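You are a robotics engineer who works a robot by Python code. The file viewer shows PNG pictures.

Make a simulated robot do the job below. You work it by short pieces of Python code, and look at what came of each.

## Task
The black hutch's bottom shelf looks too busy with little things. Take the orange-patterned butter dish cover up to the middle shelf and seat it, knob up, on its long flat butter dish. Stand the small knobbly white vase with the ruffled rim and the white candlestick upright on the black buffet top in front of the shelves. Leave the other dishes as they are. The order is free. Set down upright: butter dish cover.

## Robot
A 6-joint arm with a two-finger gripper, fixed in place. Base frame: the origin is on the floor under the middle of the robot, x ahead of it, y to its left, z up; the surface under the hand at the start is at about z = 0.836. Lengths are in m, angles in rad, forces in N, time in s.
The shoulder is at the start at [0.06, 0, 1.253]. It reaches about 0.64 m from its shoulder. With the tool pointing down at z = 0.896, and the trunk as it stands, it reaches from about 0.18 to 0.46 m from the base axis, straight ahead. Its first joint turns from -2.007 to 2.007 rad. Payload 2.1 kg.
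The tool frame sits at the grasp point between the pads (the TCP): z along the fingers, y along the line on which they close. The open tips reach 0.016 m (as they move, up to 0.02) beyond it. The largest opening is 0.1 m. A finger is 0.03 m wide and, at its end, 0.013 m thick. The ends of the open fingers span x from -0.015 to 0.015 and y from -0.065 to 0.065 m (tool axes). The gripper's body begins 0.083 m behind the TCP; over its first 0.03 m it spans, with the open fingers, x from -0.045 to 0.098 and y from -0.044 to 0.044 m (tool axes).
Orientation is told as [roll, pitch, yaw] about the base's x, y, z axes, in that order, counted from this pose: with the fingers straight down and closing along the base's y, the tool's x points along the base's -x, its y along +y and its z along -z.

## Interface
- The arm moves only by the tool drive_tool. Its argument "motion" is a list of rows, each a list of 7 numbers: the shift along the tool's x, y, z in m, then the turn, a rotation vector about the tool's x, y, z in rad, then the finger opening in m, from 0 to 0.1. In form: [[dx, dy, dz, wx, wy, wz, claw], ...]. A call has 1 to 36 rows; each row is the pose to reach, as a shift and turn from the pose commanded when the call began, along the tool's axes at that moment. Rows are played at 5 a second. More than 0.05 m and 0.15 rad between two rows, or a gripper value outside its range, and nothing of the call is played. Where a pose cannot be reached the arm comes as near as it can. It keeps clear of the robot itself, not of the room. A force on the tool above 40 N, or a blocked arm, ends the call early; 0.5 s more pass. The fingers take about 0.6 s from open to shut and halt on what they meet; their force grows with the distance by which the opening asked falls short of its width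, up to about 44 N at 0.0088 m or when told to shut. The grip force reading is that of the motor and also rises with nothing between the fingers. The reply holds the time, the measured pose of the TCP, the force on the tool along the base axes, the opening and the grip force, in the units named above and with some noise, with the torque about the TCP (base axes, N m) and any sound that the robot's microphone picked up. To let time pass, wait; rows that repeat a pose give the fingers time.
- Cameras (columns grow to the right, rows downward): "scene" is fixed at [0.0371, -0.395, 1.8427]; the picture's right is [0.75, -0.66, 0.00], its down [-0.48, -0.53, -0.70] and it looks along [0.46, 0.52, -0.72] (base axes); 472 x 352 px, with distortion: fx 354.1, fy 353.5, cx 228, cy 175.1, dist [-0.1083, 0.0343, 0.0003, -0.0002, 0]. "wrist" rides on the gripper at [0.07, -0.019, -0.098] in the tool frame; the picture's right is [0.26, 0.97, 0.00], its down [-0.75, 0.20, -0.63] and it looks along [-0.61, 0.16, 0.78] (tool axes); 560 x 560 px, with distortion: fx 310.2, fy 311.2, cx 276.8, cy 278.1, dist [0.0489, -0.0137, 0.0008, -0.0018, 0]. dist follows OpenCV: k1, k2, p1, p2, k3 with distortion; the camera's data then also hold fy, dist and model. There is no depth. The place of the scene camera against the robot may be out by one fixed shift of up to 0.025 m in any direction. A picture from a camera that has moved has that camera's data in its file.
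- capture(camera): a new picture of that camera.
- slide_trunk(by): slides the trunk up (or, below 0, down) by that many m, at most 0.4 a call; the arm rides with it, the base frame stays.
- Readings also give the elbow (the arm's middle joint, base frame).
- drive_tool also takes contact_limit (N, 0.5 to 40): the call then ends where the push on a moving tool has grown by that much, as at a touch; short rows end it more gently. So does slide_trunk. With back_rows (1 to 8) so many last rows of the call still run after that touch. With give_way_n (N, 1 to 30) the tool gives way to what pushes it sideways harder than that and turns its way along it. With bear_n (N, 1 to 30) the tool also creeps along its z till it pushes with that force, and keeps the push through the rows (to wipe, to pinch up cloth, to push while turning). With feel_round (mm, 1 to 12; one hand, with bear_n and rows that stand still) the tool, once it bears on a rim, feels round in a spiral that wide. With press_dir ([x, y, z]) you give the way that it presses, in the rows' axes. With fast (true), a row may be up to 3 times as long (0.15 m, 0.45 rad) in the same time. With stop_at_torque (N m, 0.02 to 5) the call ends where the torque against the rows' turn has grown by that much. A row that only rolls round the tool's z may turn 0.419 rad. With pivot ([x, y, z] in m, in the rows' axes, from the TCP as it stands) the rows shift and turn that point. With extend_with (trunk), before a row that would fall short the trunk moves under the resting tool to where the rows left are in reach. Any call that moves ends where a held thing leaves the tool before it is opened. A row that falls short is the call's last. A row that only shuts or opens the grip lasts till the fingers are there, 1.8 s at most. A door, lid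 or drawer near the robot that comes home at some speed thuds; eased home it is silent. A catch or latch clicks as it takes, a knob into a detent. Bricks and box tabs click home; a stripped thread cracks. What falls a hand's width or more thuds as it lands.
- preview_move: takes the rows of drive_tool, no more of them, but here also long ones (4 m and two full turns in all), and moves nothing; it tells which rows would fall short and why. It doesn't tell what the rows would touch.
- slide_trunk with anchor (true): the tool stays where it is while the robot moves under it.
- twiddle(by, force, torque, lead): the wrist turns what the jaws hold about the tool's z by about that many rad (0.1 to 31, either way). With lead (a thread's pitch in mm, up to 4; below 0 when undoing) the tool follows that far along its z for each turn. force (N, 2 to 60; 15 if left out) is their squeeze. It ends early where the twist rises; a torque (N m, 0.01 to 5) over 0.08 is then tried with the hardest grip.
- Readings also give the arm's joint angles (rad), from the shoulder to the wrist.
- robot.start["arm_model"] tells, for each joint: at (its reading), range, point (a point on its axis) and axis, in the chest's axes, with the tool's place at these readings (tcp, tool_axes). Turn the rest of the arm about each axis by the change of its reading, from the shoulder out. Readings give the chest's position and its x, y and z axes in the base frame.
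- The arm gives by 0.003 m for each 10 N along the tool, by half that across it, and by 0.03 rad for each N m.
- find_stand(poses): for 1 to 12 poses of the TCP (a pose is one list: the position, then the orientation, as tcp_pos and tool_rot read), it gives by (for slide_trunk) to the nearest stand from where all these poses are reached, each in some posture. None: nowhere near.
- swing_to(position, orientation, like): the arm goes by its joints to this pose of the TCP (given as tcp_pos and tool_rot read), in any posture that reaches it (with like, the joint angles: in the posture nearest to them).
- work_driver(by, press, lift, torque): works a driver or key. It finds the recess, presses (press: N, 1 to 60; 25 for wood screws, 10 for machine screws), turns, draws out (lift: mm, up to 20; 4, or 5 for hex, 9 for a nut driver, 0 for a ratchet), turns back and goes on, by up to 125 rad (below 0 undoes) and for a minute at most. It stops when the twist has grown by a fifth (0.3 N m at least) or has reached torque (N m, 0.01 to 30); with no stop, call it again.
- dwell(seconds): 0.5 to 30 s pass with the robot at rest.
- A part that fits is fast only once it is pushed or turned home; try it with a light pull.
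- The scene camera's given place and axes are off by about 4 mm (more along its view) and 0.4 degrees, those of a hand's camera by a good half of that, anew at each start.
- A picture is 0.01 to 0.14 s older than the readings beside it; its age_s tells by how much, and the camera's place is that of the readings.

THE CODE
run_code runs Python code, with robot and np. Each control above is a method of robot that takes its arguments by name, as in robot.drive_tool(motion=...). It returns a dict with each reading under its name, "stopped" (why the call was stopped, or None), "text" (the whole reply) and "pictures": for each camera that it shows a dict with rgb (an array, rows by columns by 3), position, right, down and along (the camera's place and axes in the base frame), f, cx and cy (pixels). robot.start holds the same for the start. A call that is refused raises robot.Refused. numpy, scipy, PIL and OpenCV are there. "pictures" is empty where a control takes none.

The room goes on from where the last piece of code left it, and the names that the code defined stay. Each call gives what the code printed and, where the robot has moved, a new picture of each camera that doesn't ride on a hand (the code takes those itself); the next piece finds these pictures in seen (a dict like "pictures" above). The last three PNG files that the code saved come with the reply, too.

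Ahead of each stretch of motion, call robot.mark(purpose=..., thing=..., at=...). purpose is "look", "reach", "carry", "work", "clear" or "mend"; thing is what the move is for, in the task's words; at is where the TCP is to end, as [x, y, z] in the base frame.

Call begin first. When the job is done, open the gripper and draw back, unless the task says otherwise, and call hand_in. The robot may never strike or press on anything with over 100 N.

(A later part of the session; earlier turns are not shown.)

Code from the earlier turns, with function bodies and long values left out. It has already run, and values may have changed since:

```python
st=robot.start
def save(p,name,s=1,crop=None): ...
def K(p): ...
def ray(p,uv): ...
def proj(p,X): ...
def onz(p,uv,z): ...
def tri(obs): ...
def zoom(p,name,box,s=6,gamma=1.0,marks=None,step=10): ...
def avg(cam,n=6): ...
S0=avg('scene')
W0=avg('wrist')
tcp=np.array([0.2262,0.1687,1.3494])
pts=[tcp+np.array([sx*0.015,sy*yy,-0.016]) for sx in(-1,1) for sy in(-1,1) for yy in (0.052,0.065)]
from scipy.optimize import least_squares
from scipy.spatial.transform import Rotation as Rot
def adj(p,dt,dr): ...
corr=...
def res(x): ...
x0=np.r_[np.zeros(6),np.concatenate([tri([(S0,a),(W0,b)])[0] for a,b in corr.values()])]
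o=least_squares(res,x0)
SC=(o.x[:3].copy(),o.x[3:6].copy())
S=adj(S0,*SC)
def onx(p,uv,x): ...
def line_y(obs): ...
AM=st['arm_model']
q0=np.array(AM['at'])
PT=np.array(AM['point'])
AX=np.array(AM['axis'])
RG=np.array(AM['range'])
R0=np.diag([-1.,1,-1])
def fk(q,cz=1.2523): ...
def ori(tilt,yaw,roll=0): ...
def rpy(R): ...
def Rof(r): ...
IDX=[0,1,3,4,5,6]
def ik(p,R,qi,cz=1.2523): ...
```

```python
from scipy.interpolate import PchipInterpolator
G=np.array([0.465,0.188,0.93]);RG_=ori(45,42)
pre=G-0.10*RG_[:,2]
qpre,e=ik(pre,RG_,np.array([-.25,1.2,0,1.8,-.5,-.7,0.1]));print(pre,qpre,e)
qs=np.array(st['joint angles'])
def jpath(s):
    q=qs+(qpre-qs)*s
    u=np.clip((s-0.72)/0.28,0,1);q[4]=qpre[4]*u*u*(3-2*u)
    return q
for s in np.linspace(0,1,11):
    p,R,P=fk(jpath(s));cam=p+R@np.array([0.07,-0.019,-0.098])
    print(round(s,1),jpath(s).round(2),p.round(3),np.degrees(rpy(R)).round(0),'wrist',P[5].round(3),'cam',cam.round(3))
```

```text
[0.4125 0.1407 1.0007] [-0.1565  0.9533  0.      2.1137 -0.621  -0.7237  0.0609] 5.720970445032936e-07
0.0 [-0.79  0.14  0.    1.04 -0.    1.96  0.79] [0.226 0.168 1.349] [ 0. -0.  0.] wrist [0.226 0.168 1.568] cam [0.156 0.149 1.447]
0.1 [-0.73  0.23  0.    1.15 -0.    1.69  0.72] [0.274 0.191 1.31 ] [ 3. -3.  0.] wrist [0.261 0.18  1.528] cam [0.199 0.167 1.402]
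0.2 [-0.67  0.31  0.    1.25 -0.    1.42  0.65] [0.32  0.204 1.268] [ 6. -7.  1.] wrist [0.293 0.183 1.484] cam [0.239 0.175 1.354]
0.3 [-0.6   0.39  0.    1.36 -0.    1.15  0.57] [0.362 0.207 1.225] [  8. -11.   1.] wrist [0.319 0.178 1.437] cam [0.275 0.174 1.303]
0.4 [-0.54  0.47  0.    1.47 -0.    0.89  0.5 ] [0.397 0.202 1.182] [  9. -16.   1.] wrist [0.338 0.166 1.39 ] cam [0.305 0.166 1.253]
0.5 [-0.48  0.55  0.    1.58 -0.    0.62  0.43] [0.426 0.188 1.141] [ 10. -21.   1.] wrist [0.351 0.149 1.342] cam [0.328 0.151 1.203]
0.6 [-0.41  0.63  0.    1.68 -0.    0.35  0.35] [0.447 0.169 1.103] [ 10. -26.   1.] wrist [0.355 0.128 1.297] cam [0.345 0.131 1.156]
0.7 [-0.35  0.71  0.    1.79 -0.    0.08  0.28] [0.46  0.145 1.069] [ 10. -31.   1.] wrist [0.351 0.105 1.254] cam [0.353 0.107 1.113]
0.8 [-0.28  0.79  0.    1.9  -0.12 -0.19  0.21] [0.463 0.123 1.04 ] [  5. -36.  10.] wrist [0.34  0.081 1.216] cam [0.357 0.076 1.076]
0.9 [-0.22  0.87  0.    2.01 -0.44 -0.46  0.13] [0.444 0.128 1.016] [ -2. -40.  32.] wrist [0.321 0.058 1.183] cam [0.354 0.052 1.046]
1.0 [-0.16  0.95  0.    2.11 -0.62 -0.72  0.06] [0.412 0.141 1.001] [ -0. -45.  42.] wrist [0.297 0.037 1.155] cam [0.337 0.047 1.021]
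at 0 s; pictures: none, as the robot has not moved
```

```python
def sm(u): u=np.clip(u,0,1); return u*u*(3-2*u)
def azim(p): return np.degrees(np.arctan2(p[1],p[0]-0.06))
def Rz(d): return Rot.from_euler('z',np.radians(d)).as_matrix()
CMD=[np.array(st['tcp_pos']),Rof(st['tool_rot'])]
p_s=CMD[0].copy()
def pathA(s):
    p=p_s+(pre-p_s)*s+np.array([0.01,-0.015,0])*np.sin(np.pi*s)
    t=45*min(1,s/0.85)**1.15
    d=(42-azim(pre))*sm((s-0.72)/0.28)
    return p,ori(t,azim(p)+d)@Rz(azim(p_s)*(1-s))
def sim(poses,qi,cz,every=1):
    q=qi.copy()
    for i,(p,R) in enumerate([(a[0],a[1]) for a in poses]):
        q,e=ik(p,R,q,cz);P=fk(q,cz)[2]
        if i%every==0 or i==len(poses)-1: print(i,p.round(3),np.degrees(rpy(R)).round(0),q[IDX].round(2),round(e,3),'wr',P[5].round(3),'cam',(p+R@np.array([0.07,-0.019,-0.098])).round(3))
    return q
sim([pathA(s) for s in np.linspace(0,1,21)],qs,1.2523)
def rows_of(poses):
    p0,Rc=CMD;rows=[]
    for p,R,w in poses:
        rows.append([*(Rc.T@(np.array(p)-p0)).tolist(),*Rot.from_matrix(Rc.T@R).as_rotvec().tolist(),float(w)])
    return rows
print(robot.preview_move(motion=rows_of([(*pathA(s),0.1) for s in np.linspace(0,1,21)[1:]]))['text'])
```

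```text
0 [0.226 0.169 1.349] [0. 0. 0.] [-0.79  0.15  1.03 -0.    1.96  0.79] 0.0 wr [0.226 0.169 1.568] cam [0.156 0.15  1.447]
1 [0.237 0.165 1.332] [ 1. -1. -0.] [-0.75  0.09  1.21 -0.    1.82  0.75] 0.0 wr [0.232 0.16  1.551] cam [0.165 0.144 1.428]
2 [0.248 0.161 1.315] [ 3. -3. -0.] [-0.71  0.04  1.36 -0.    1.67  0.71] 0.0 wr [0.237 0.152 1.533] cam [0.173 0.138 1.408]
3 [0.259 0.158 1.297] [ 4. -5. -0.] [-0.67  0.01  1.49 -0.    1.53  0.68] 0.0 wr [0.24  0.143 1.515] cam [0.181 0.133 1.387]
4 [0.269 0.154 1.28 ] [ 5. -7. -0.] [-0.64 -0.02  1.62 -0.    1.4   0.64] 0.0 wr [0.243 0.135 1.496] cam [0.188 0.127 1.367]
5 [0.28  0.151 1.262] [ 6. -9. -0.] [-0.6  -0.04  1.73 -0.    1.26  0.6 ] 0.0 wr [0.245 0.127 1.477] cam [0.196 0.122 1.345]
6 [0.29  0.148 1.245] [  7. -12.   0.] [-0.57 -0.05  1.84 -0.    1.12  0.56] 0.0 wr [0.247 0.12  1.457] cam [0.203 0.117 1.324]
7 [0.3   0.146 1.227] [  8. -14.   1.] [-0.55 -0.05  1.94 -0.    0.97  0.52] 0.0 wr [0.248 0.114 1.437] cam [0.21  0.112 1.302]
8 [0.31  0.143 1.21 ] [  9. -17.   1.] [-0.52 -0.04  2.03 -0.    0.82  0.48] 0.0 wr [0.249 0.108 1.417] cam [0.217 0.107 1.28 ]
9 [0.32  0.141 1.192] [ 10. -20.   2.] [-0.5  -0.02  2.12 -0.    0.67  0.44] 0.0 wr [0.249 0.103 1.396] cam [0.224 0.103 1.257]
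10 [0.329 0.14  1.175] [ 10. -22.   3.] [-0.48  0.01  2.19 -0.    0.51  0.4 ] 0.0 wr [0.249 0.098 1.374] cam [0.231 0.099 1.235]
11 [0.339 0.138 1.158] [ 10. -25.   4.] [-0.46  0.06  2.26 -0.    0.34  0.36] 0.0 wr [0.249 0.094 1.352] cam [0.238 0.096 1.212]
12 [0.347 0.138 1.14 ] [ 10. -29.   5.] [-0.45  0.12  2.32 -0.01  0.17  0.32] 0.0 wr [0.248 0.09  1.329] cam [0.245 0.093 1.189]
13 [0.356 0.137 1.123] [ 10. -32.   6.] [-0.43  0.2   2.37  0.1  -0.01  0.18] 0.0 wr [0.248 0.087 1.306] cam [0.252 0.09  1.165]
14 [0.365 0.137 1.105] [ 10. -35.   8.] [-0.42  0.3   2.41  0.01 -0.19  0.23] 0.0 wr [0.247 0.084 1.282] cam [0.259 0.087 1.142]
15 [0.373 0.137 1.088] [  9. -38.  10.] [-0.41  0.41  2.42 -0.03 -0.37  0.21] 0.0 wr [0.248 0.08  1.258] cam [0.268 0.084 1.119]
16 [0.381 0.137 1.07 ] [  8. -41.  15.] [-0.36  0.53  2.42 -0.15 -0.55  0.2 ] 0.0 wr [0.251 0.071 1.233] cam [0.279 0.076 1.095]
17 [0.389 0.138 1.053] [  7. -45.  22.] [-0.28  0.66  2.39 -0.3  -0.7   0.16] 0.0 wr [0.258 0.057 1.208] cam [0.293 0.066 1.072]
18 [0.397 0.139 1.036] [  5. -45.  30.] [-0.22  0.76  2.3  -0.46 -0.72  0.13] 0.0 wr [0.273 0.046 1.19 ] cam [0.309 0.057 1.054]
19 [0.405 0.14  1.018] [  2. -45.  37.] [-0.17  0.86  2.2  -0.58 -0.72  0.1 ] 0.0 wr [0.287 0.039 1.173] cam [0.325 0.05  1.037]
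20 [0.412 0.141 1.001] [  0. -45.  42.] [-0.16  0.95  2.11 -0.62 -0.72  0.06] 0.0 wr [0.297 0.037 1.155] cam [0.337 0.047 1.021]
every row is in reach
at 0 s; pictures: scene
```

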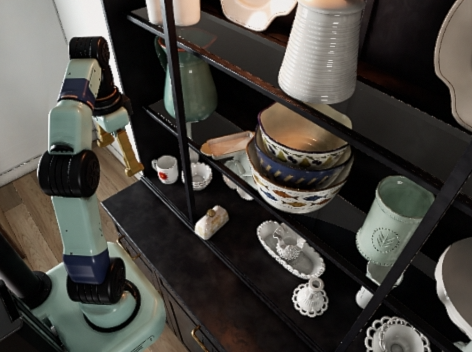

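```python
VIEWS={'W0':W0}
def go(poses,**kw):
    r=robot.drive_tool(motion=rows_of(poses),**kw)
    if r['stopped'] is None: CMD[0]=np.array(poses[-1][0],float);CMD[1]=poses[-1][1]
    else: CMD[0]=np.array(r['tcp_pos']);CMD[1]=Rof(r['tool_rot'])
    global last; last=r
    print(r['text']);print('stopped',r['stopped'],'err',(np.array(r['tcp_pos'])-poses[-1][0]).round(4),Rot.from_matrix(Rof(r['tool_rot'])@poses[-1][1].T).as_rotvec().round(3))
    return r
robot.mark(purpose='reach',thing='butter dish cover',at=G.tolist())
go([(*pathA(s),0.1) for s in [0.03,0.09,0.16,0.22,0.25]])
W1=avg('wrist');VIEWS['W1']=W1;S1=avg('scene')
zoom(W1,'a.png',(0,0,560,560),2,0.6,step=20)
```

```text
time_s: 1.4
tcp_pos: [0.2795, 0.1488, 1.2619]
tool_rot: [0.11, -0.157, 0.002]
wrist_force: [-0.2, 0.2, -0.6]
ft_torque: [0.01, 0.0, -0.01]
width: 0.1
grasp_force: 0.1
joint angles: [-0.597, -0.045, 0.0, 1.738, 0.005, 1.257, 0.585]
elbow: [0.0759, 0.0108, 1.4728]
joints allow a turn about the tool's z of: [2.269, -3.491]
trunk travel left (down, up): [-0.888, 0.102]
chest position: [-0.0002, 0.0005, 1.2523]
chest axes: [[1.0, 0.0, -0.0001], [0.0, 1.0, -0.0003], [0.0001, 0.0003, 1.0]]
stopped None err [-0.0003 -0.0023 -0.0003] [0.001 0.002 0.003]
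at 1 s; pictures: scene, a.png
```

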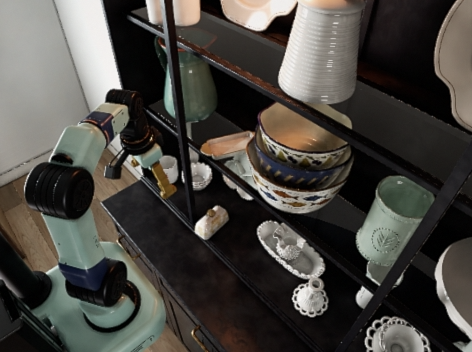

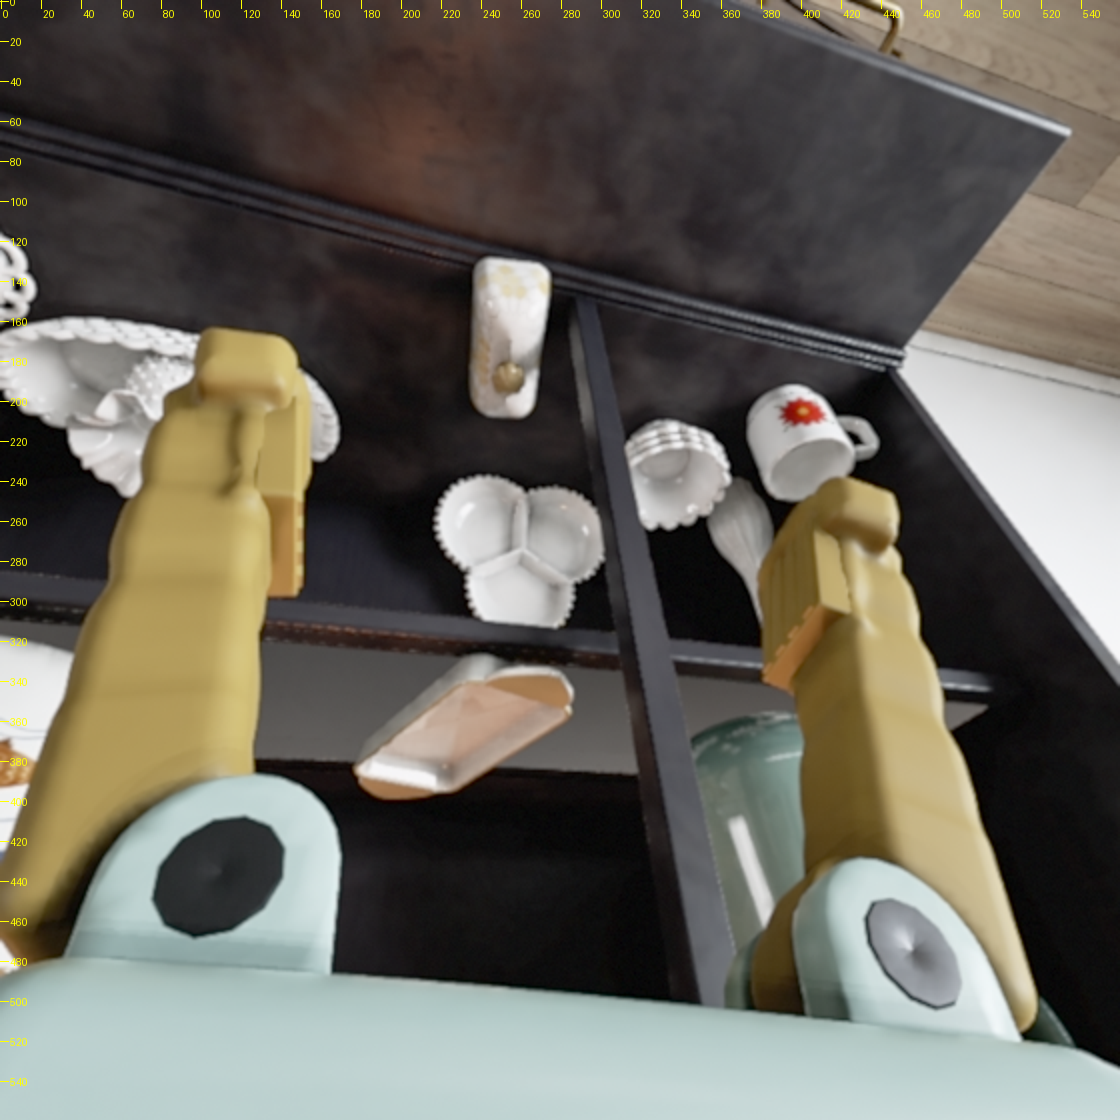

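```python
go([(*pathA(s),0.1) for s in [0.28,0.35,0.43,0.51,0.59,0.66,0.70]])
W2=avg('wrist');VIEWS['W2']=W2;S2=avg('scene')
zoom(W2,'a.png',(0,0,560,560),2,0.6,step=20)
zoom(W1,'b.png',(170,315,300,410),9,0.8)
zoom(W0,'c.png',(170,315,300,410),9,0.8)
```

```text
time_s: 3.3
tcp_pos: [0.3648, 0.1369, 1.1058]
tool_rot: [0.167, -0.605, 0.131]
wrist_force: [0.4, 0.3, -0.1]
ft_torque: [0.0, 0.01, 0.02]
width: 0.1
grasp_force: 0.1
joint angles: [-0.419, 0.291, 0.0, 2.41, -0.009, -0.185, 0.246]
elbow: [0.1421, 0.0372, 1.4535]
joints allow a turn about the tool's z of: [2.793, -3.316]
trunk travel left (down, up): [-0.888, 0.102]
chest position: [-0.0002, 0.0004, 1.2523]
chest axes: [[1.0, 0.0, -0.0001], [0.0, 1.0, -0.0002], [0.0001, 0.0002, 1.0]]
stopped None err [ 0.0001 -0.0001  0.0005] [-0.002  0.003 -0.002]
at 3 s; pictures: scene, a.png, b.png, c.png
```

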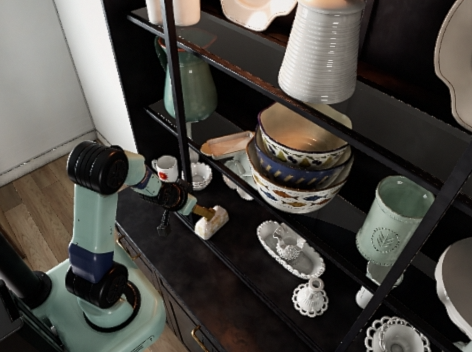

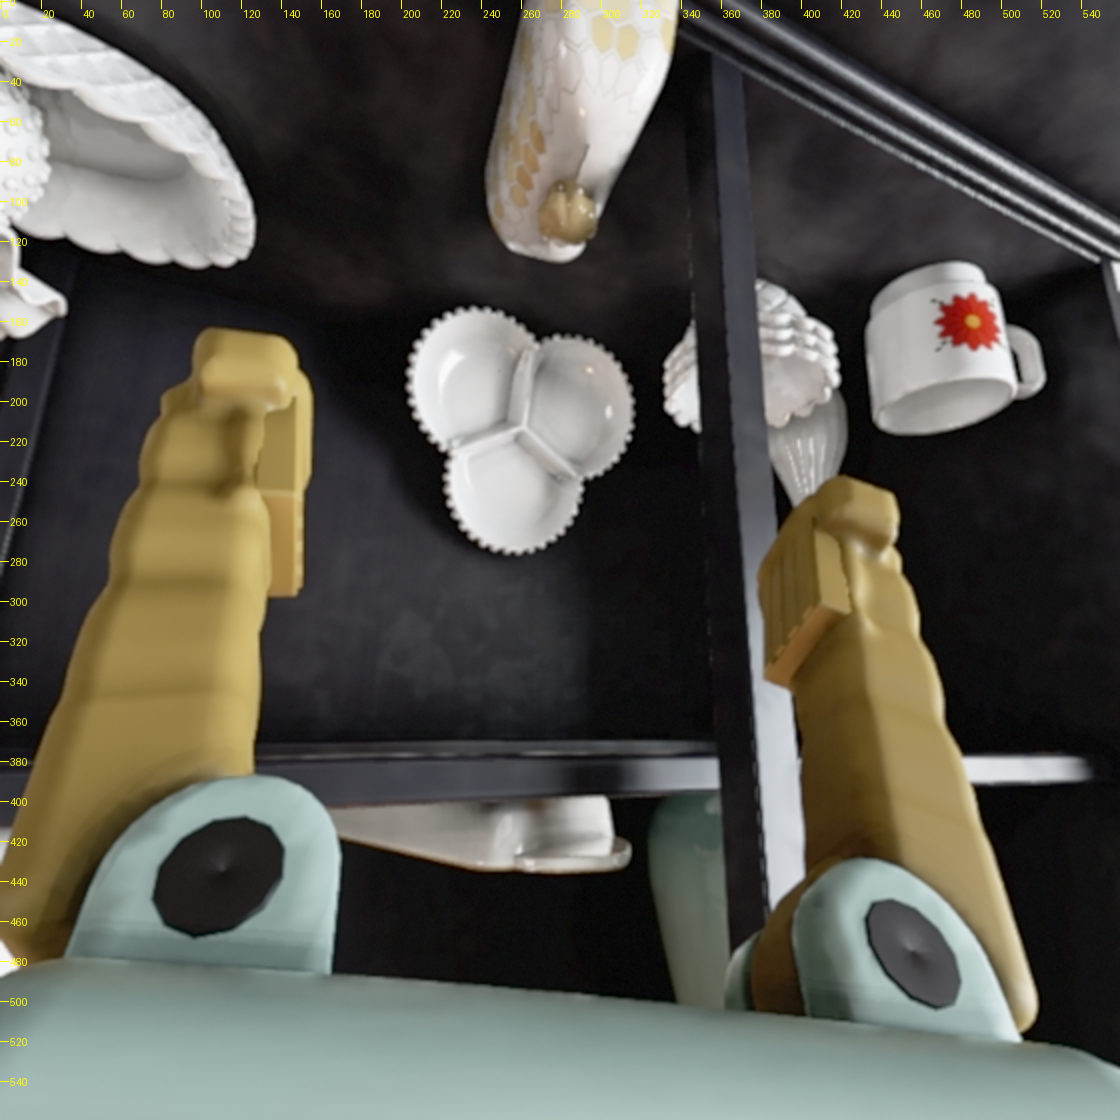

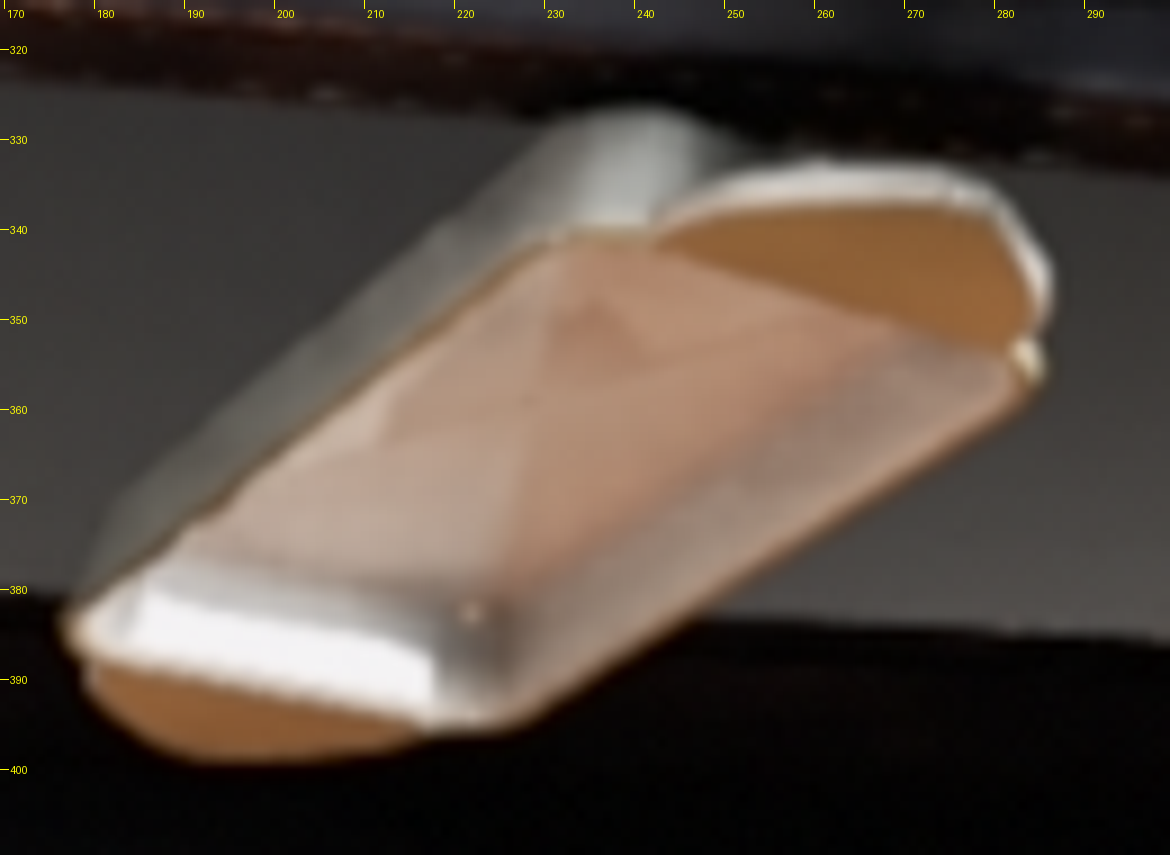

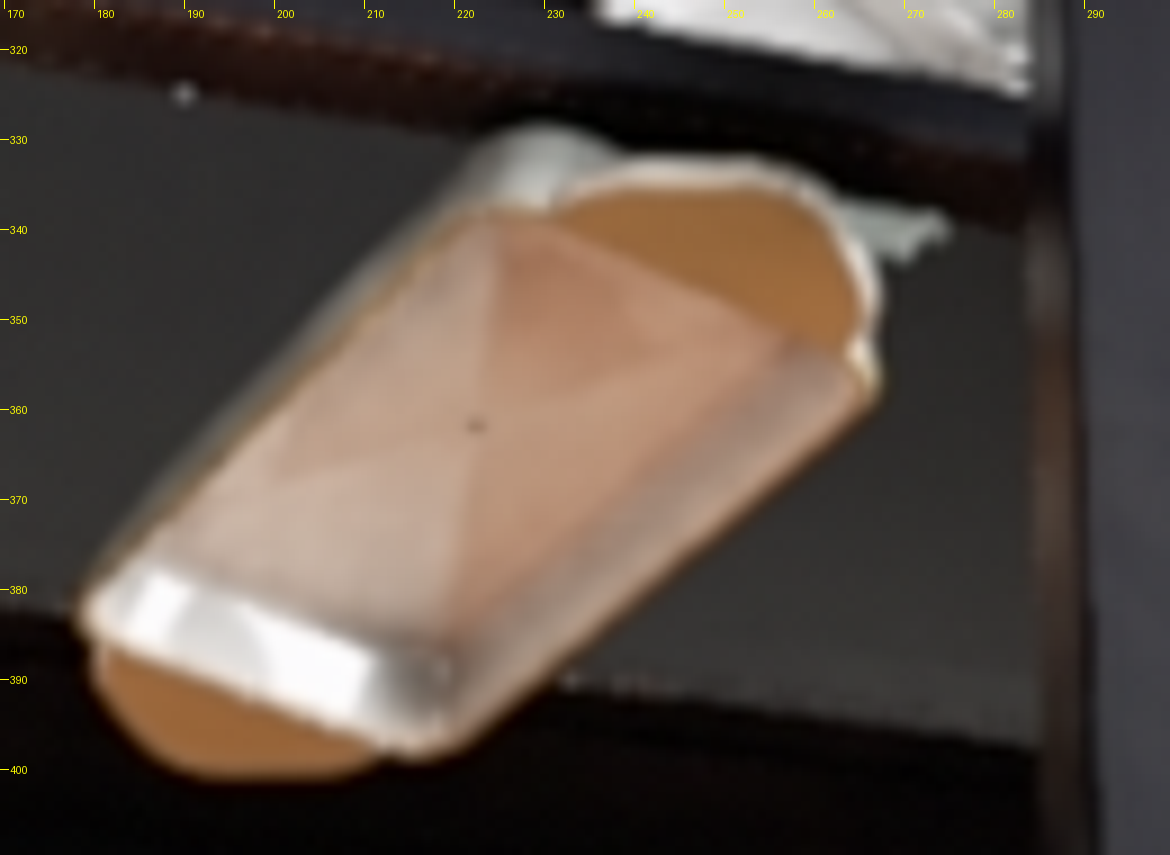

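```python
zoom(W2,'a.png',(230,0,370,145),8,0.8)
zoom(W1,'b.png',(210,115,430,320),5,0.8)
zoom(W2,'c.png',(160,130,540,450),3,0.6,step=20)
def blob(p,box,fn):
    a=p['rgb'][box[1]:box[3],box[0]:box[2]].astype(float);m=fn(a[...,0],a[...,1],a[...,2])
    ys,xs=np.nonzero(m);return round(xs.mean()+box[0],2),round(ys.mean()+box[1],2),len(xs)
yel=lambda r,g,b:(r>140)&(g>90)&(b<0.6*g)
print(blob(W0,(375,243,386,254),yel),blob(W1,(395,199,407,211),yel),blob(W2,(479,153,492,167),yel))
```

```text
(np.float64(380.5), np.float64(248.0), 2) (np.float64(401.5), np.float64(205.0), 2) (np.float64(486.25), np.float64(159.95), 20)
at 3 s; pictures: a.png, b.png, c.png
```

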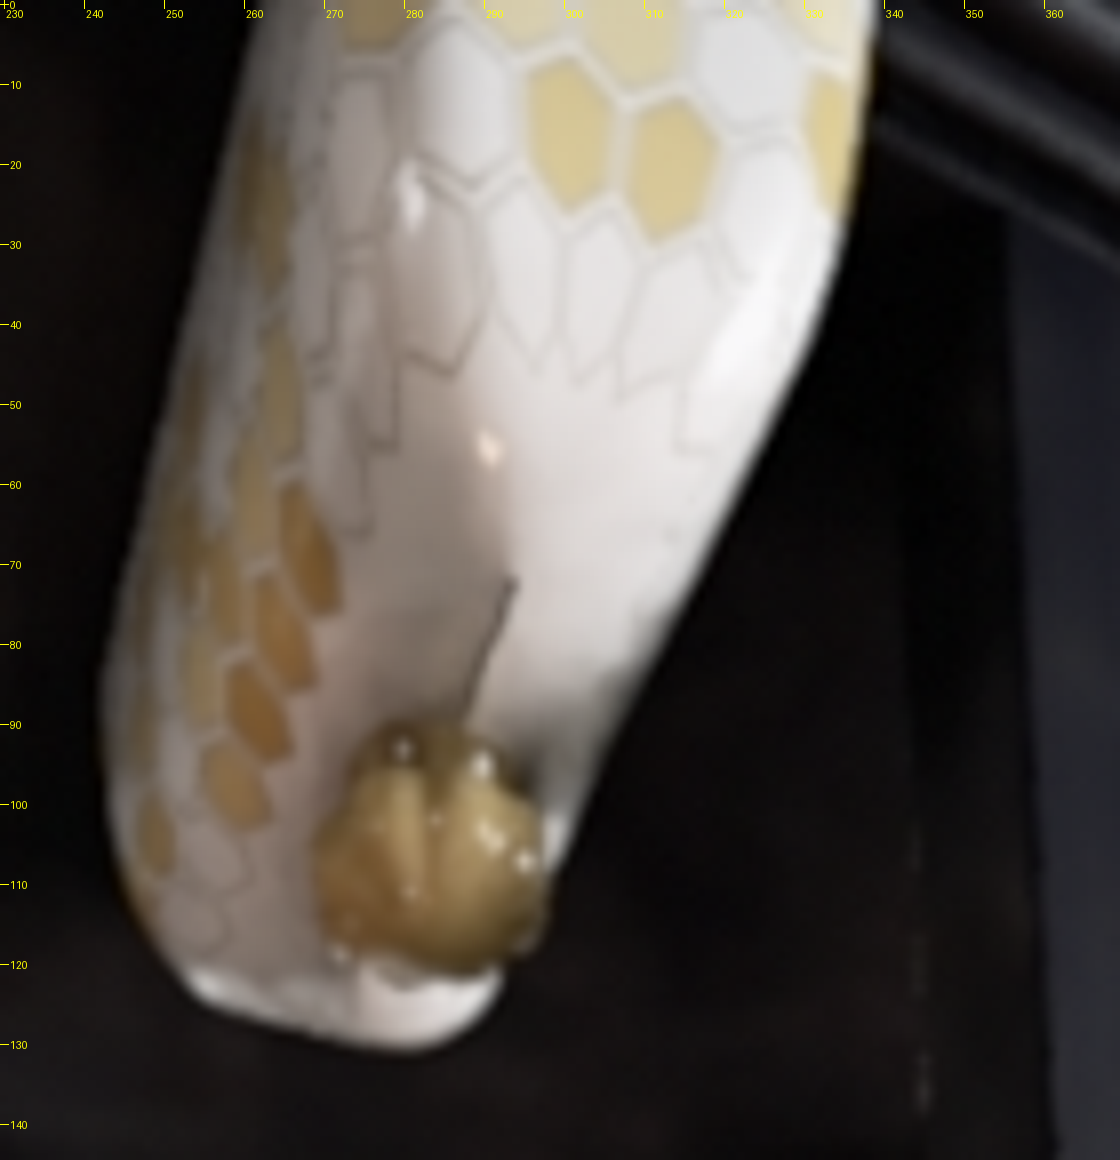

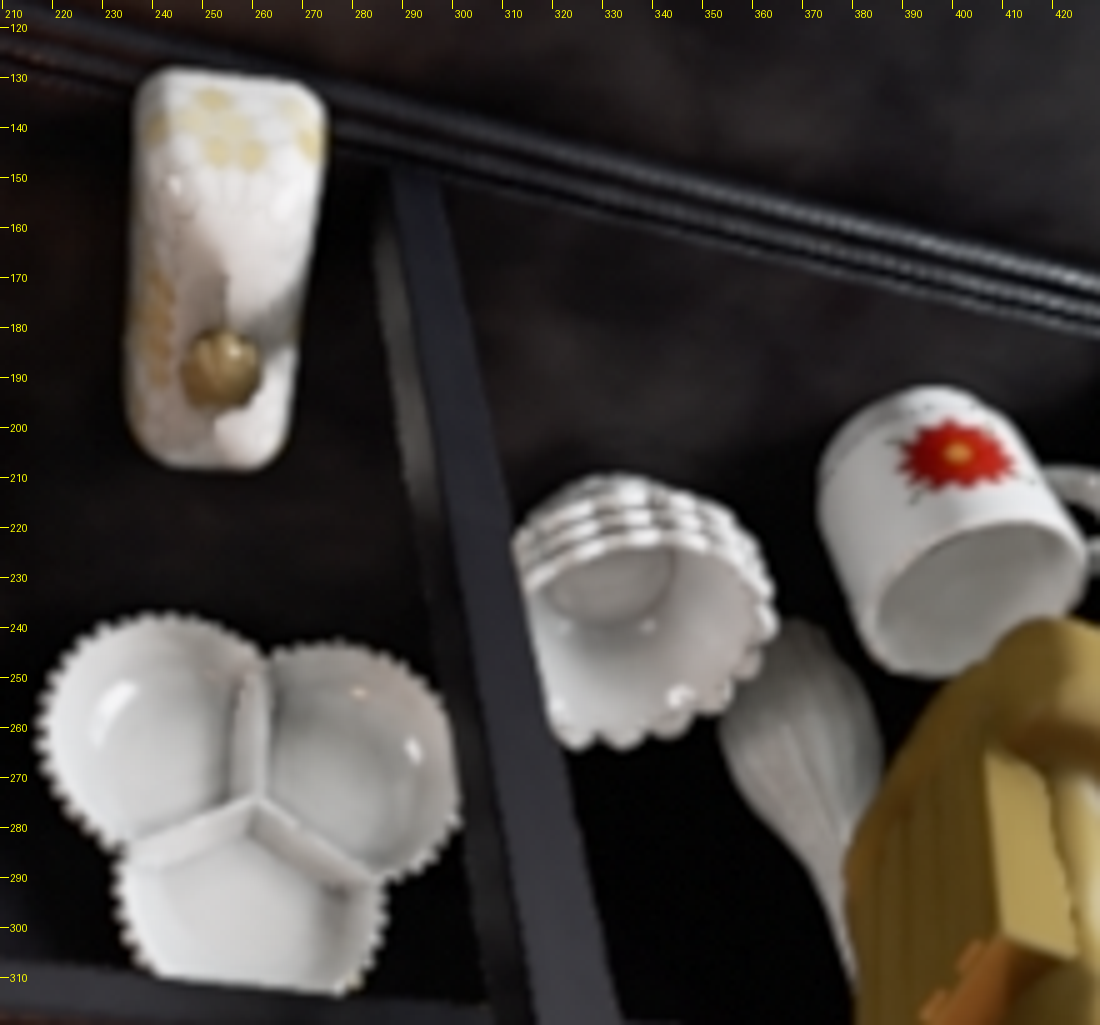

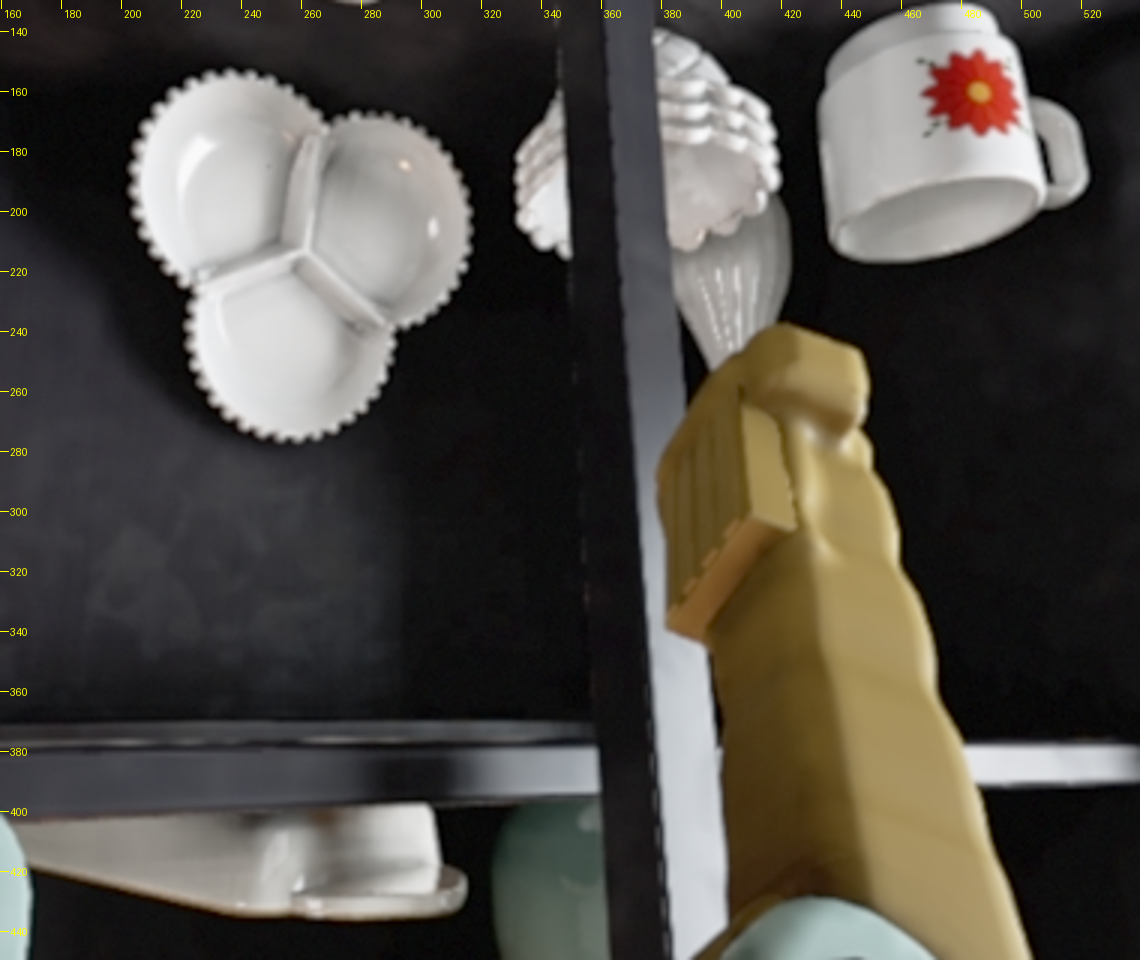

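```python
VIEWS['S']=S0
def adjw(p,x):
    B=np.stack([p['right'],p['down'],p['along']],1)
    return adj(p,B@x[:3],B@x[3:6])
OBS={
'knob':{'S':(210.3,212.2),'W0':(255.3,230.3),'W1':(253.8,188.3),'W2':(283.3,107.5)},
'corner':{'S':(101,202.5),'W0':(479,143),'W1':(535,65.5)},
'flower':{'S':(162,175.5),'W0':(380.4,248.2),'W1':(401.3,205),'W2':(486.2,160)},
'Y':{'W0':(261.5,305.8),'W1':(260.8,274.3),'W2':(261.2,212.5)},
'Ynotch':{'W0':(265,281),'W1':(263,246),'W2':(267.5,171)},
'candle':{'S':(315.7,283.3),'W0':(15.8,205.3)},
'hex1':{'W1':(253.5,145),'W2':(300.5,16)},
'hex2':{'W1':(259.8,146),'W2':(313.2,20.5)},
'crack':{'W0':(255.5,216),'W1':(254.8,169.5),'W2':(293.7,72)},
'd_nr':{'W0':(231,338.2),'W1':(241.8,341),'W2':(257,433.5),'S':(212,153.5)},
'd_nl':{'W0':(263.6,353.5),'W1':(281.8,353.5),'S':(206.3,142.3)},
'd_fl':{'W0':(211.7,398.3),'W1':(216.7,396),'S':(251,131.3)},
'd_fr':{'W0':(180.5,386),'W1':(179.5,388)},
'dot':{'W0':(222.4,361.8),'W1':(228.5,359)},
}
CAL=np.zeros(12)
def cam(n,x=None):
    x=CAL if x is None else x
    return adj(VIEWS[n],x[:3],x[3:6]) if n[0]=='S' else adjw(VIEWS[n],x[6:12])
def bundle(verbose=True):
    global CAL,PTS
    names=list(OBS)
    def res(x):
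        C={n:cam(n,x) for n in VIEWS};r=[]
        for i,n in enumerate(names):
            X=x[12+3*i:15+3*i]
            for v,uv in OBS[n].items(): r+=list((proj(C[v],X)[0]-uv)/0.7)
            if n=='corner': r.append((X[2]-0.835)/0.004)
        r+=list(x[:3]/0.014)+list(x[3:6]/0.005)+list(x[6:9]/0.002)+list(x[9:12]/0.003)
        return np.array(r)
    x0=np.r_[CAL,np.concatenate([tri([(cam(v),uv) for v,uv in OBS[n].items()])[0] for n in names])]
    o=least_squares(res,x0,loss='soft_l1');CAL=o.x[:12];PTS=dict(zip(names,o.x[12:].reshape(-1,3)))
    print('cal',CAL)
    for n in names: print(n,PTS[n],{v:(proj(cam(v),PTS[n])[0]-uv).round(1).tolist() for v,uv in OBS[n].items()} if verbose else '')
bundle()
```

```text
cal [-0.0084  0.0021 -0.0095  0.0032  0.0023 -0.0023 -0.0007 -0.0004 -0.0018 -0.0027 -0.0063  0.0022]
knob [0.4617 0.1826 0.9276] {'S': [0.0, 0.0], 'W0': [-0.6, 0.3], 'W1': [0.2, -0.1], 'W2': [0.1, -0.1]}
corner [0.2317 0.5532 0.8333] {'S': [-0.3, -0.6], 'W0': [-0.4, 0.3], 'W1': [0.1, -0.3]}
flower [0.4496 0.4448 0.9073] {'S': [0.3, 0.0], 'W0': [-0.3, 0.5], 'W1': [-0.0, 0.2], 'W2': [0.3, -0.2]}
Y [0.6551 0.2395 0.9268] {'W0': [-0.2, 0.1], 'W1': [0.3, -0.2], 'W2': [-0.1, 0.0]}
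Ynotch [0.6254 0.2375 0.8745] {'W0': [-0.8, 0.9], 'W1': [-0.3, -0.1], 'W2': [0.8, -0.2]}
candle [ 0.5008 -0.2144  0.9575] {'S': [-0.0, 0.0], 'W0': [-0.0, 0.0]}
hex1 [0.4105 0.1714 0.8966] {'W1': [0.0, -0.1], 'W2': [-0.0, 0.0]}
hex2 [0.4086 0.1809 0.8977] {'W1': [0.4, -0.4], 'W2': [-0.2, 0.1]}
crack [0.4356 0.1787 0.9181] {'W0': [0.4, -0.2], 'W1': [0.2, -0.3], 'W2': [-0.3, 0.2]}
d_nr [0.4695 0.1688 1.1888] {'W0': [-0.3, 0.5], 'W1': [0.8, -0.6], 'W2': [-0.2, 0.1], 'S': [0.0, 0.1]}
d_nl [0.4873 0.2155 1.1901] {'W0': [-0.4, 0.4], 'W1': [0.2, -0.4], 'S': [-0.2, -0.2]}
d_fl [0.6113 0.1625 1.1919] {'W0': [-0.7, 0.3], 'W1': [0.7, -0.1], 'S': [0.0, 0.6]}
d_fr [0.5876 0.1142 1.1924] {'W0': [-0.7, 0.1], 'W1': [0.5, -0.1]}
dot [0.5431 0.166  1.1728] {'W0': [-0.6, 0.2], 'W1': [0.5, -0.2]}
at 3 s; pictures: none, as the robot has not moved
```

```python
C={n:cam(n) for n in VIEWS}
print('post base front-right',tri([(C['W0'],(284,200.5)),(C['W1'],(287.5,148.5)),(C['W2'],(355.3,26))]))
print('post base front-left',tri([(C['W0'],(293,203)),(C['W1'],(297.5,150.5)),(C['W2'],(370.5,35))]))
print('mid rail front top',line_y([(C['W0'],(200,313.5)),(C['W1'],(200,315.5)),(C['W2'],(240,400))]))
print('mid rail front bottom',line_y([(C['W0'],(200,306.5)),(C['W1'],(230,309.5)),(C['W2'],(240,378))]))
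for z in (0.86,0.87):
  print(z,'cover near edge W1',[onz(C['W1'],uv,z) for uv in[(243,128.3),(268,131.3)]],'S',[onz(C['S'],uv,z) for uv in[(195,233),(204,239.5),(208,239),(228.5,219.5)]])
  print('  W2 right edge',[onz(C['W2'],uv,z) for uv in[(261,0),(252,38),(244,72)]])
for uv in [(200,55),(300,112),(420,180)]: print('upper shelf',onx(C['S'],uv,0.47).round(3))
zoom(S0,'a.png',(150,20,330,150),6,0.5)
```

```text
post base front-right (array([0.4178, 0.2294, 0.8638]), [0.001, 0.001, 0.0001])
post base front-left (array([0.4199, 0.2483, 0.8598]), [0.0011, 0.0009, 0.0006])
mid rail front top [0.4601 1.1672]
mid rail front bottom [0.4618 1.1542]
0.86 cover near edge W1 [array([0.407 , 0.1548, 0.86  ]), array([0.4019, 0.193 , 0.86  ])] S [array([0.3994, 0.1919, 0.86  ]), array([0.4054, 0.1518, 0.86  ]), array([0.4165, 0.1446, 0.86  ]), array([0.5199, 0.1594, 0.86  ])]
  W2 right edge [array([0.4367, 0.1498, 0.86  ]), array([0.468 , 0.1536, 0.86  ]), array([0.5032, 0.1579, 0.86  ])]
0.87 cover near edge W1 [array([0.4026, 0.154 , 0.87  ]), array([0.3977, 0.1914, 0.87  ])] S [array([0.3956, 0.1859, 0.87  ]), array([0.4016, 0.1462, 0.87  ]), array([0.4125, 0.1391, 0.87  ]), array([0.5149, 0.1537, 0.87  ])]
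  W2 right edge [array([0.4303, 0.1475, 0.87  ]), array([0.4606, 0.1512, 0.87  ]), array([0.4945, 0.1553, 0.87  ])]
upper shelf [0.47  0.196 1.466]
upper shelf [ 0.47  -0.09   1.463]
upper shelf [ 0.47  -0.321  1.467]
at 3 s; pictures: a.png
```

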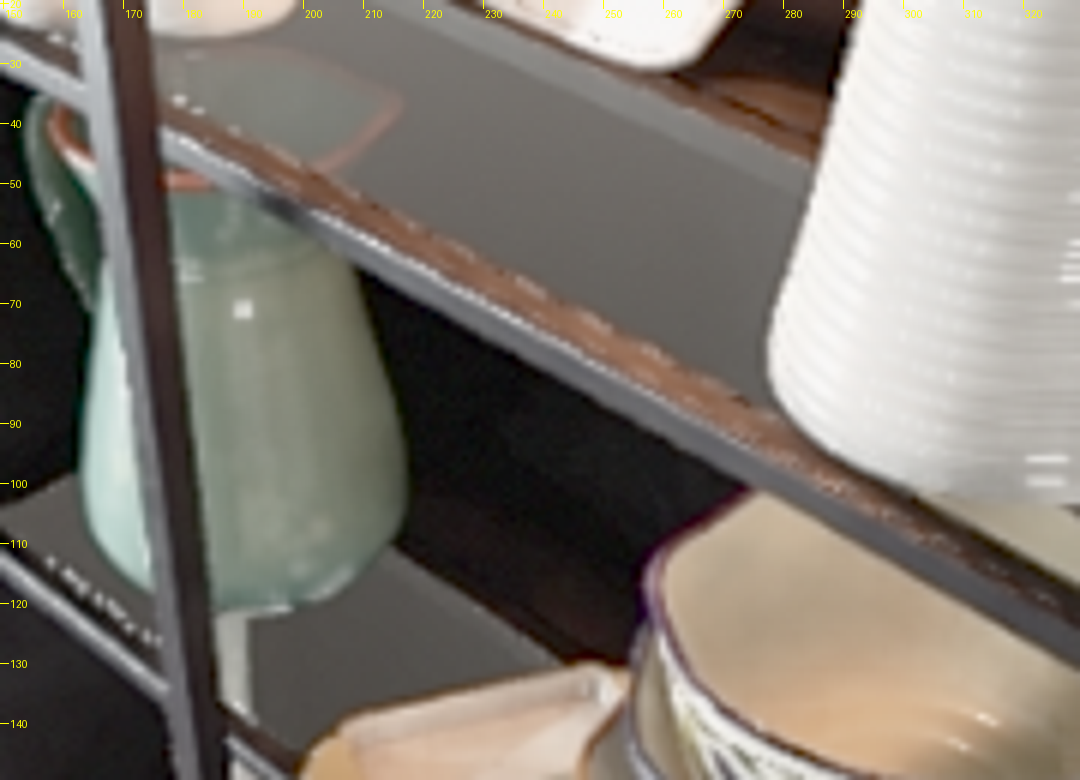

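```python
def ony(p,uv,y):
    o,d=ray(p,uv); return o+d*(y-o[1])/d[1]
print('post back edge',ony(C['W2'],(342.5,60),0.229),ony(C['W2'],(358,370),0.229),ony(C['W1'],(284.5,170),0.229))
G=np.array([0.4617,0.1826,0.941]);RGc=ori(45,40)
pre2=G-0.07*RGc[:,2]
def pathB(u):
    s=0.7+0.3*u
    p,R=pathA(s)
    p=p+(pre2-pre)*sm(u)
    t=45*min(1,s/0.85)**1.15
    d=(40-azim(pre2))*sm((s-0.72)/0.28)
    return p,ori(t,azim(p)+d)@Rz(azim(p_s)*(1-s)),0.1-0.052*sm(u)
P_=[pathB(u) for u in [0.08,0.22,0.37,0.52,0.67,0.81,0.93,1]]
sim(P_,np.array(last['joint angles']),1.2523)
go(P_)
W3=avg('wrist');VIEWS['W3']=W3
zoom(W3,'a.png',(0,0,560,560),2,0.6,step=20,marks=proj(cam('W3'),PTS['knob']))
zoom(W3,'b.png',(200,90,360,250),7,0.8,marks=proj(cam('W3'),PTS['knob']))
```

```text
post back edge [0.4364 0.229  0.88  ] [0.4364 0.229  1.1477] [0.4415 0.229  0.8903]
0 [0.369 0.137 1.097] [  9. -36.   8.] [-0.42  0.35  2.42  0.   -0.28  0.22] 0.0 wr [0.247 0.083 1.271] cam [0.263 0.087 1.131]
1 [0.377 0.138 1.081] [  9. -39.  11.] [-0.4   0.46  2.42 -0.05 -0.43  0.21] 0.0 wr [0.25  0.079 1.249] cam [0.272 0.083 1.11 ]
2 [0.386 0.141 1.063] [  8. -42.  16.] [-0.35  0.58  2.39 -0.16 -0.58  0.19] 0.0 wr [0.255 0.072 1.224] cam [0.284 0.078 1.087]
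3 [0.396 0.144 1.046] [  6. -45.  22.] [-0.3   0.71  2.34 -0.28 -0.7   0.15] 0.0 wr [0.264 0.063 1.2  ] cam [0.299 0.072 1.064]
4 [0.406 0.146 1.028] [  4. -45.  29.] [-0.25  0.81  2.24 -0.4  -0.7   0.13] 0.0 wr [0.279 0.057 1.182] cam [0.316 0.066 1.047]
5 [0.414 0.149 1.011] [  3. -45.  35.] [-0.22  0.9   2.15 -0.49 -0.7   0.11] 0.0 wr [0.293 0.053 1.166] cam [0.33  0.062 1.031]
6 [0.42  0.15  0.998] [  1. -45.  38.] [-0.21  0.97  2.07 -0.54 -0.7   0.09] 0.0 wr [0.302 0.051 1.153] cam [0.34  0.06  1.018]
7 [0.424 0.151 0.99 ] [  0. -45.  40.] [-0.21  1.01  2.03 -0.54 -0.7   0.07] 0.0 wr [0.305 0.051 1.145] cam [0.345 0.06  1.01 ]
time_s: 5.2
tcp_pos: [0.4227, 0.1512, 0.99]
tool_rot: [-0.001, -0.789, 0.7]
wrist_force: [0.6, -0.3, 0.7]
ft_torque: [-0.03, -0.02, 0.04]
width: 0.0487
grasp_force: 0.1
joint angles: [-0.206, 1.014, 0.0, 2.046, -0.534, -0.717, 0.058]
elbow: [0.2572, 0.0436, 1.3426]
joints allow a turn about the tool's z of: [2.967, -2.967]
trunk travel left (down, up): [-0.888, 0.102]
chest position: [-0.0002, 0.0005, 1.2523]
chest axes: [[1.0, 0.0, -0.0001], [0.0, 1.0, -0.0003], [0.0001, 0.0003, 1.0]]
stopped None err [-0.0011  0.0004 -0.0005] [ 0.002 -0.003  0.001]
at 5 s; pictures: scene, a.png, b.png
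```

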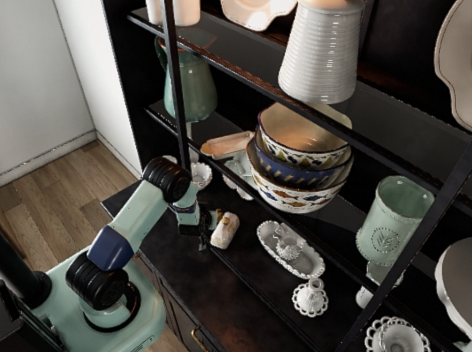

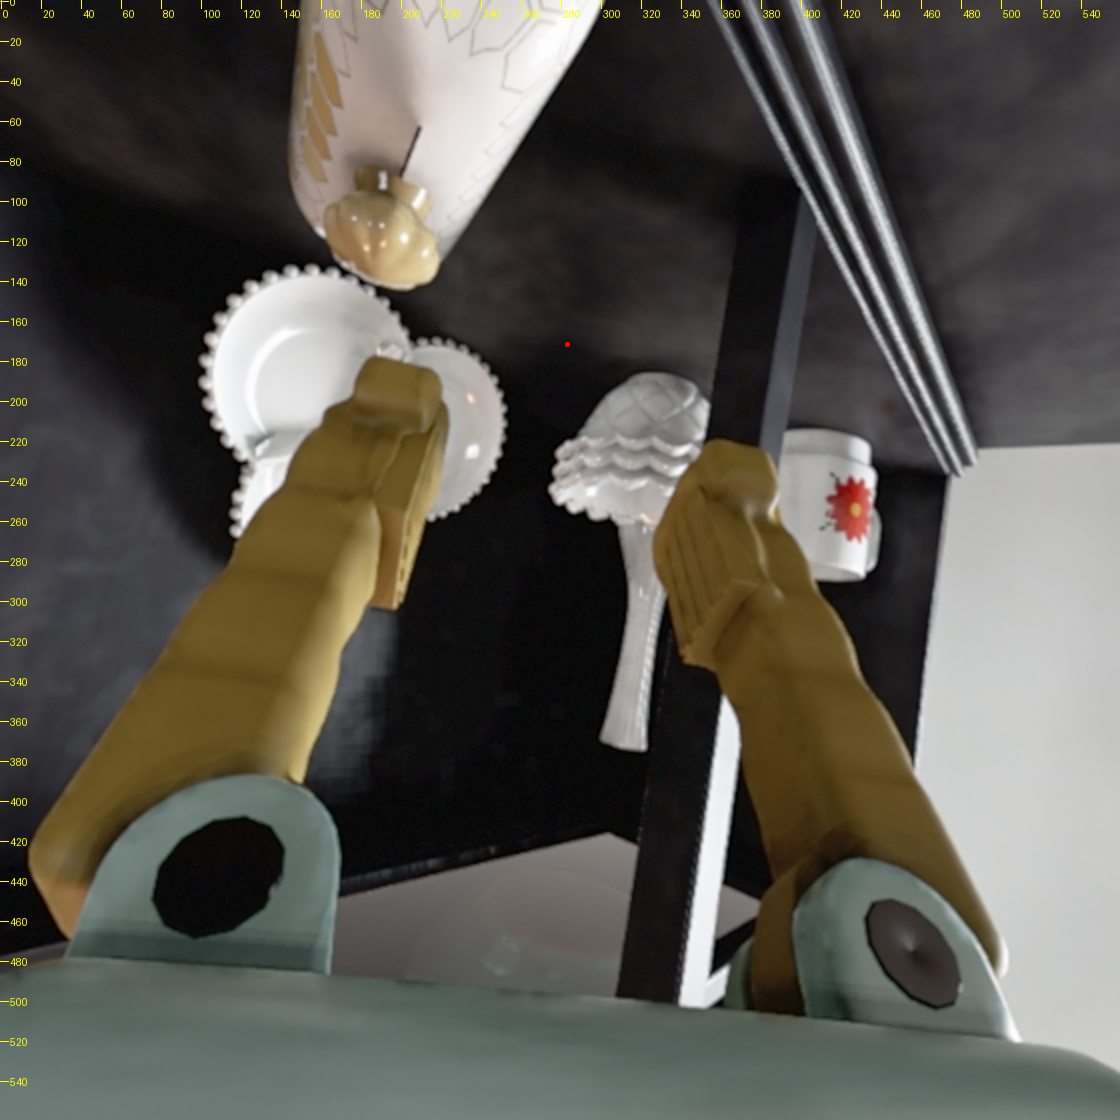

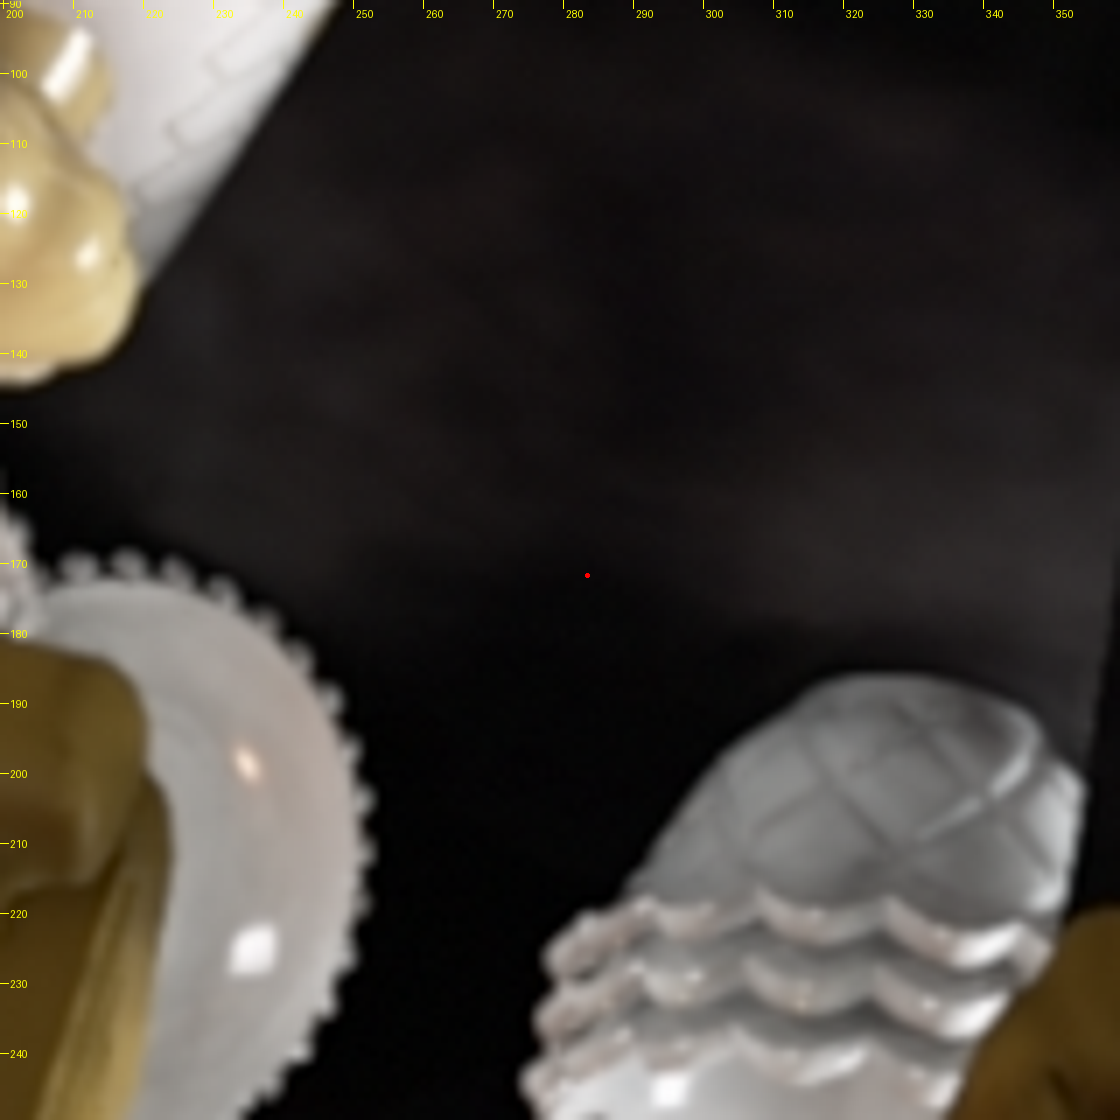

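```python
S3=avg('scene')
def toolpts(p,R,L): return [np.array(p)+R@np.array(l) for l in L]
L=[(0,0,0),(0.07,-0.019,-0.098),(0.098,0.044,-0.083),(0.098,-0.044,-0.083),(0,0,-0.22)]
zoom(S3,'a.png',(130,150,270,280),8,0.5,marks=proj(cam('S'),toolpts(*CMD,L)))
zoom(S2,'b.png',(110,140,250,270),8,0.5,marks=proj(cam('S'),toolpts(*pathA(0.7),L)))
zoom(S1,'c.png',(70,90,210,220),8,0.5,marks=proj(cam('S'),toolpts(*pathA(0.25),L)))
```

```text
at 5 s; pictures: a.png, b.png, c.png
```

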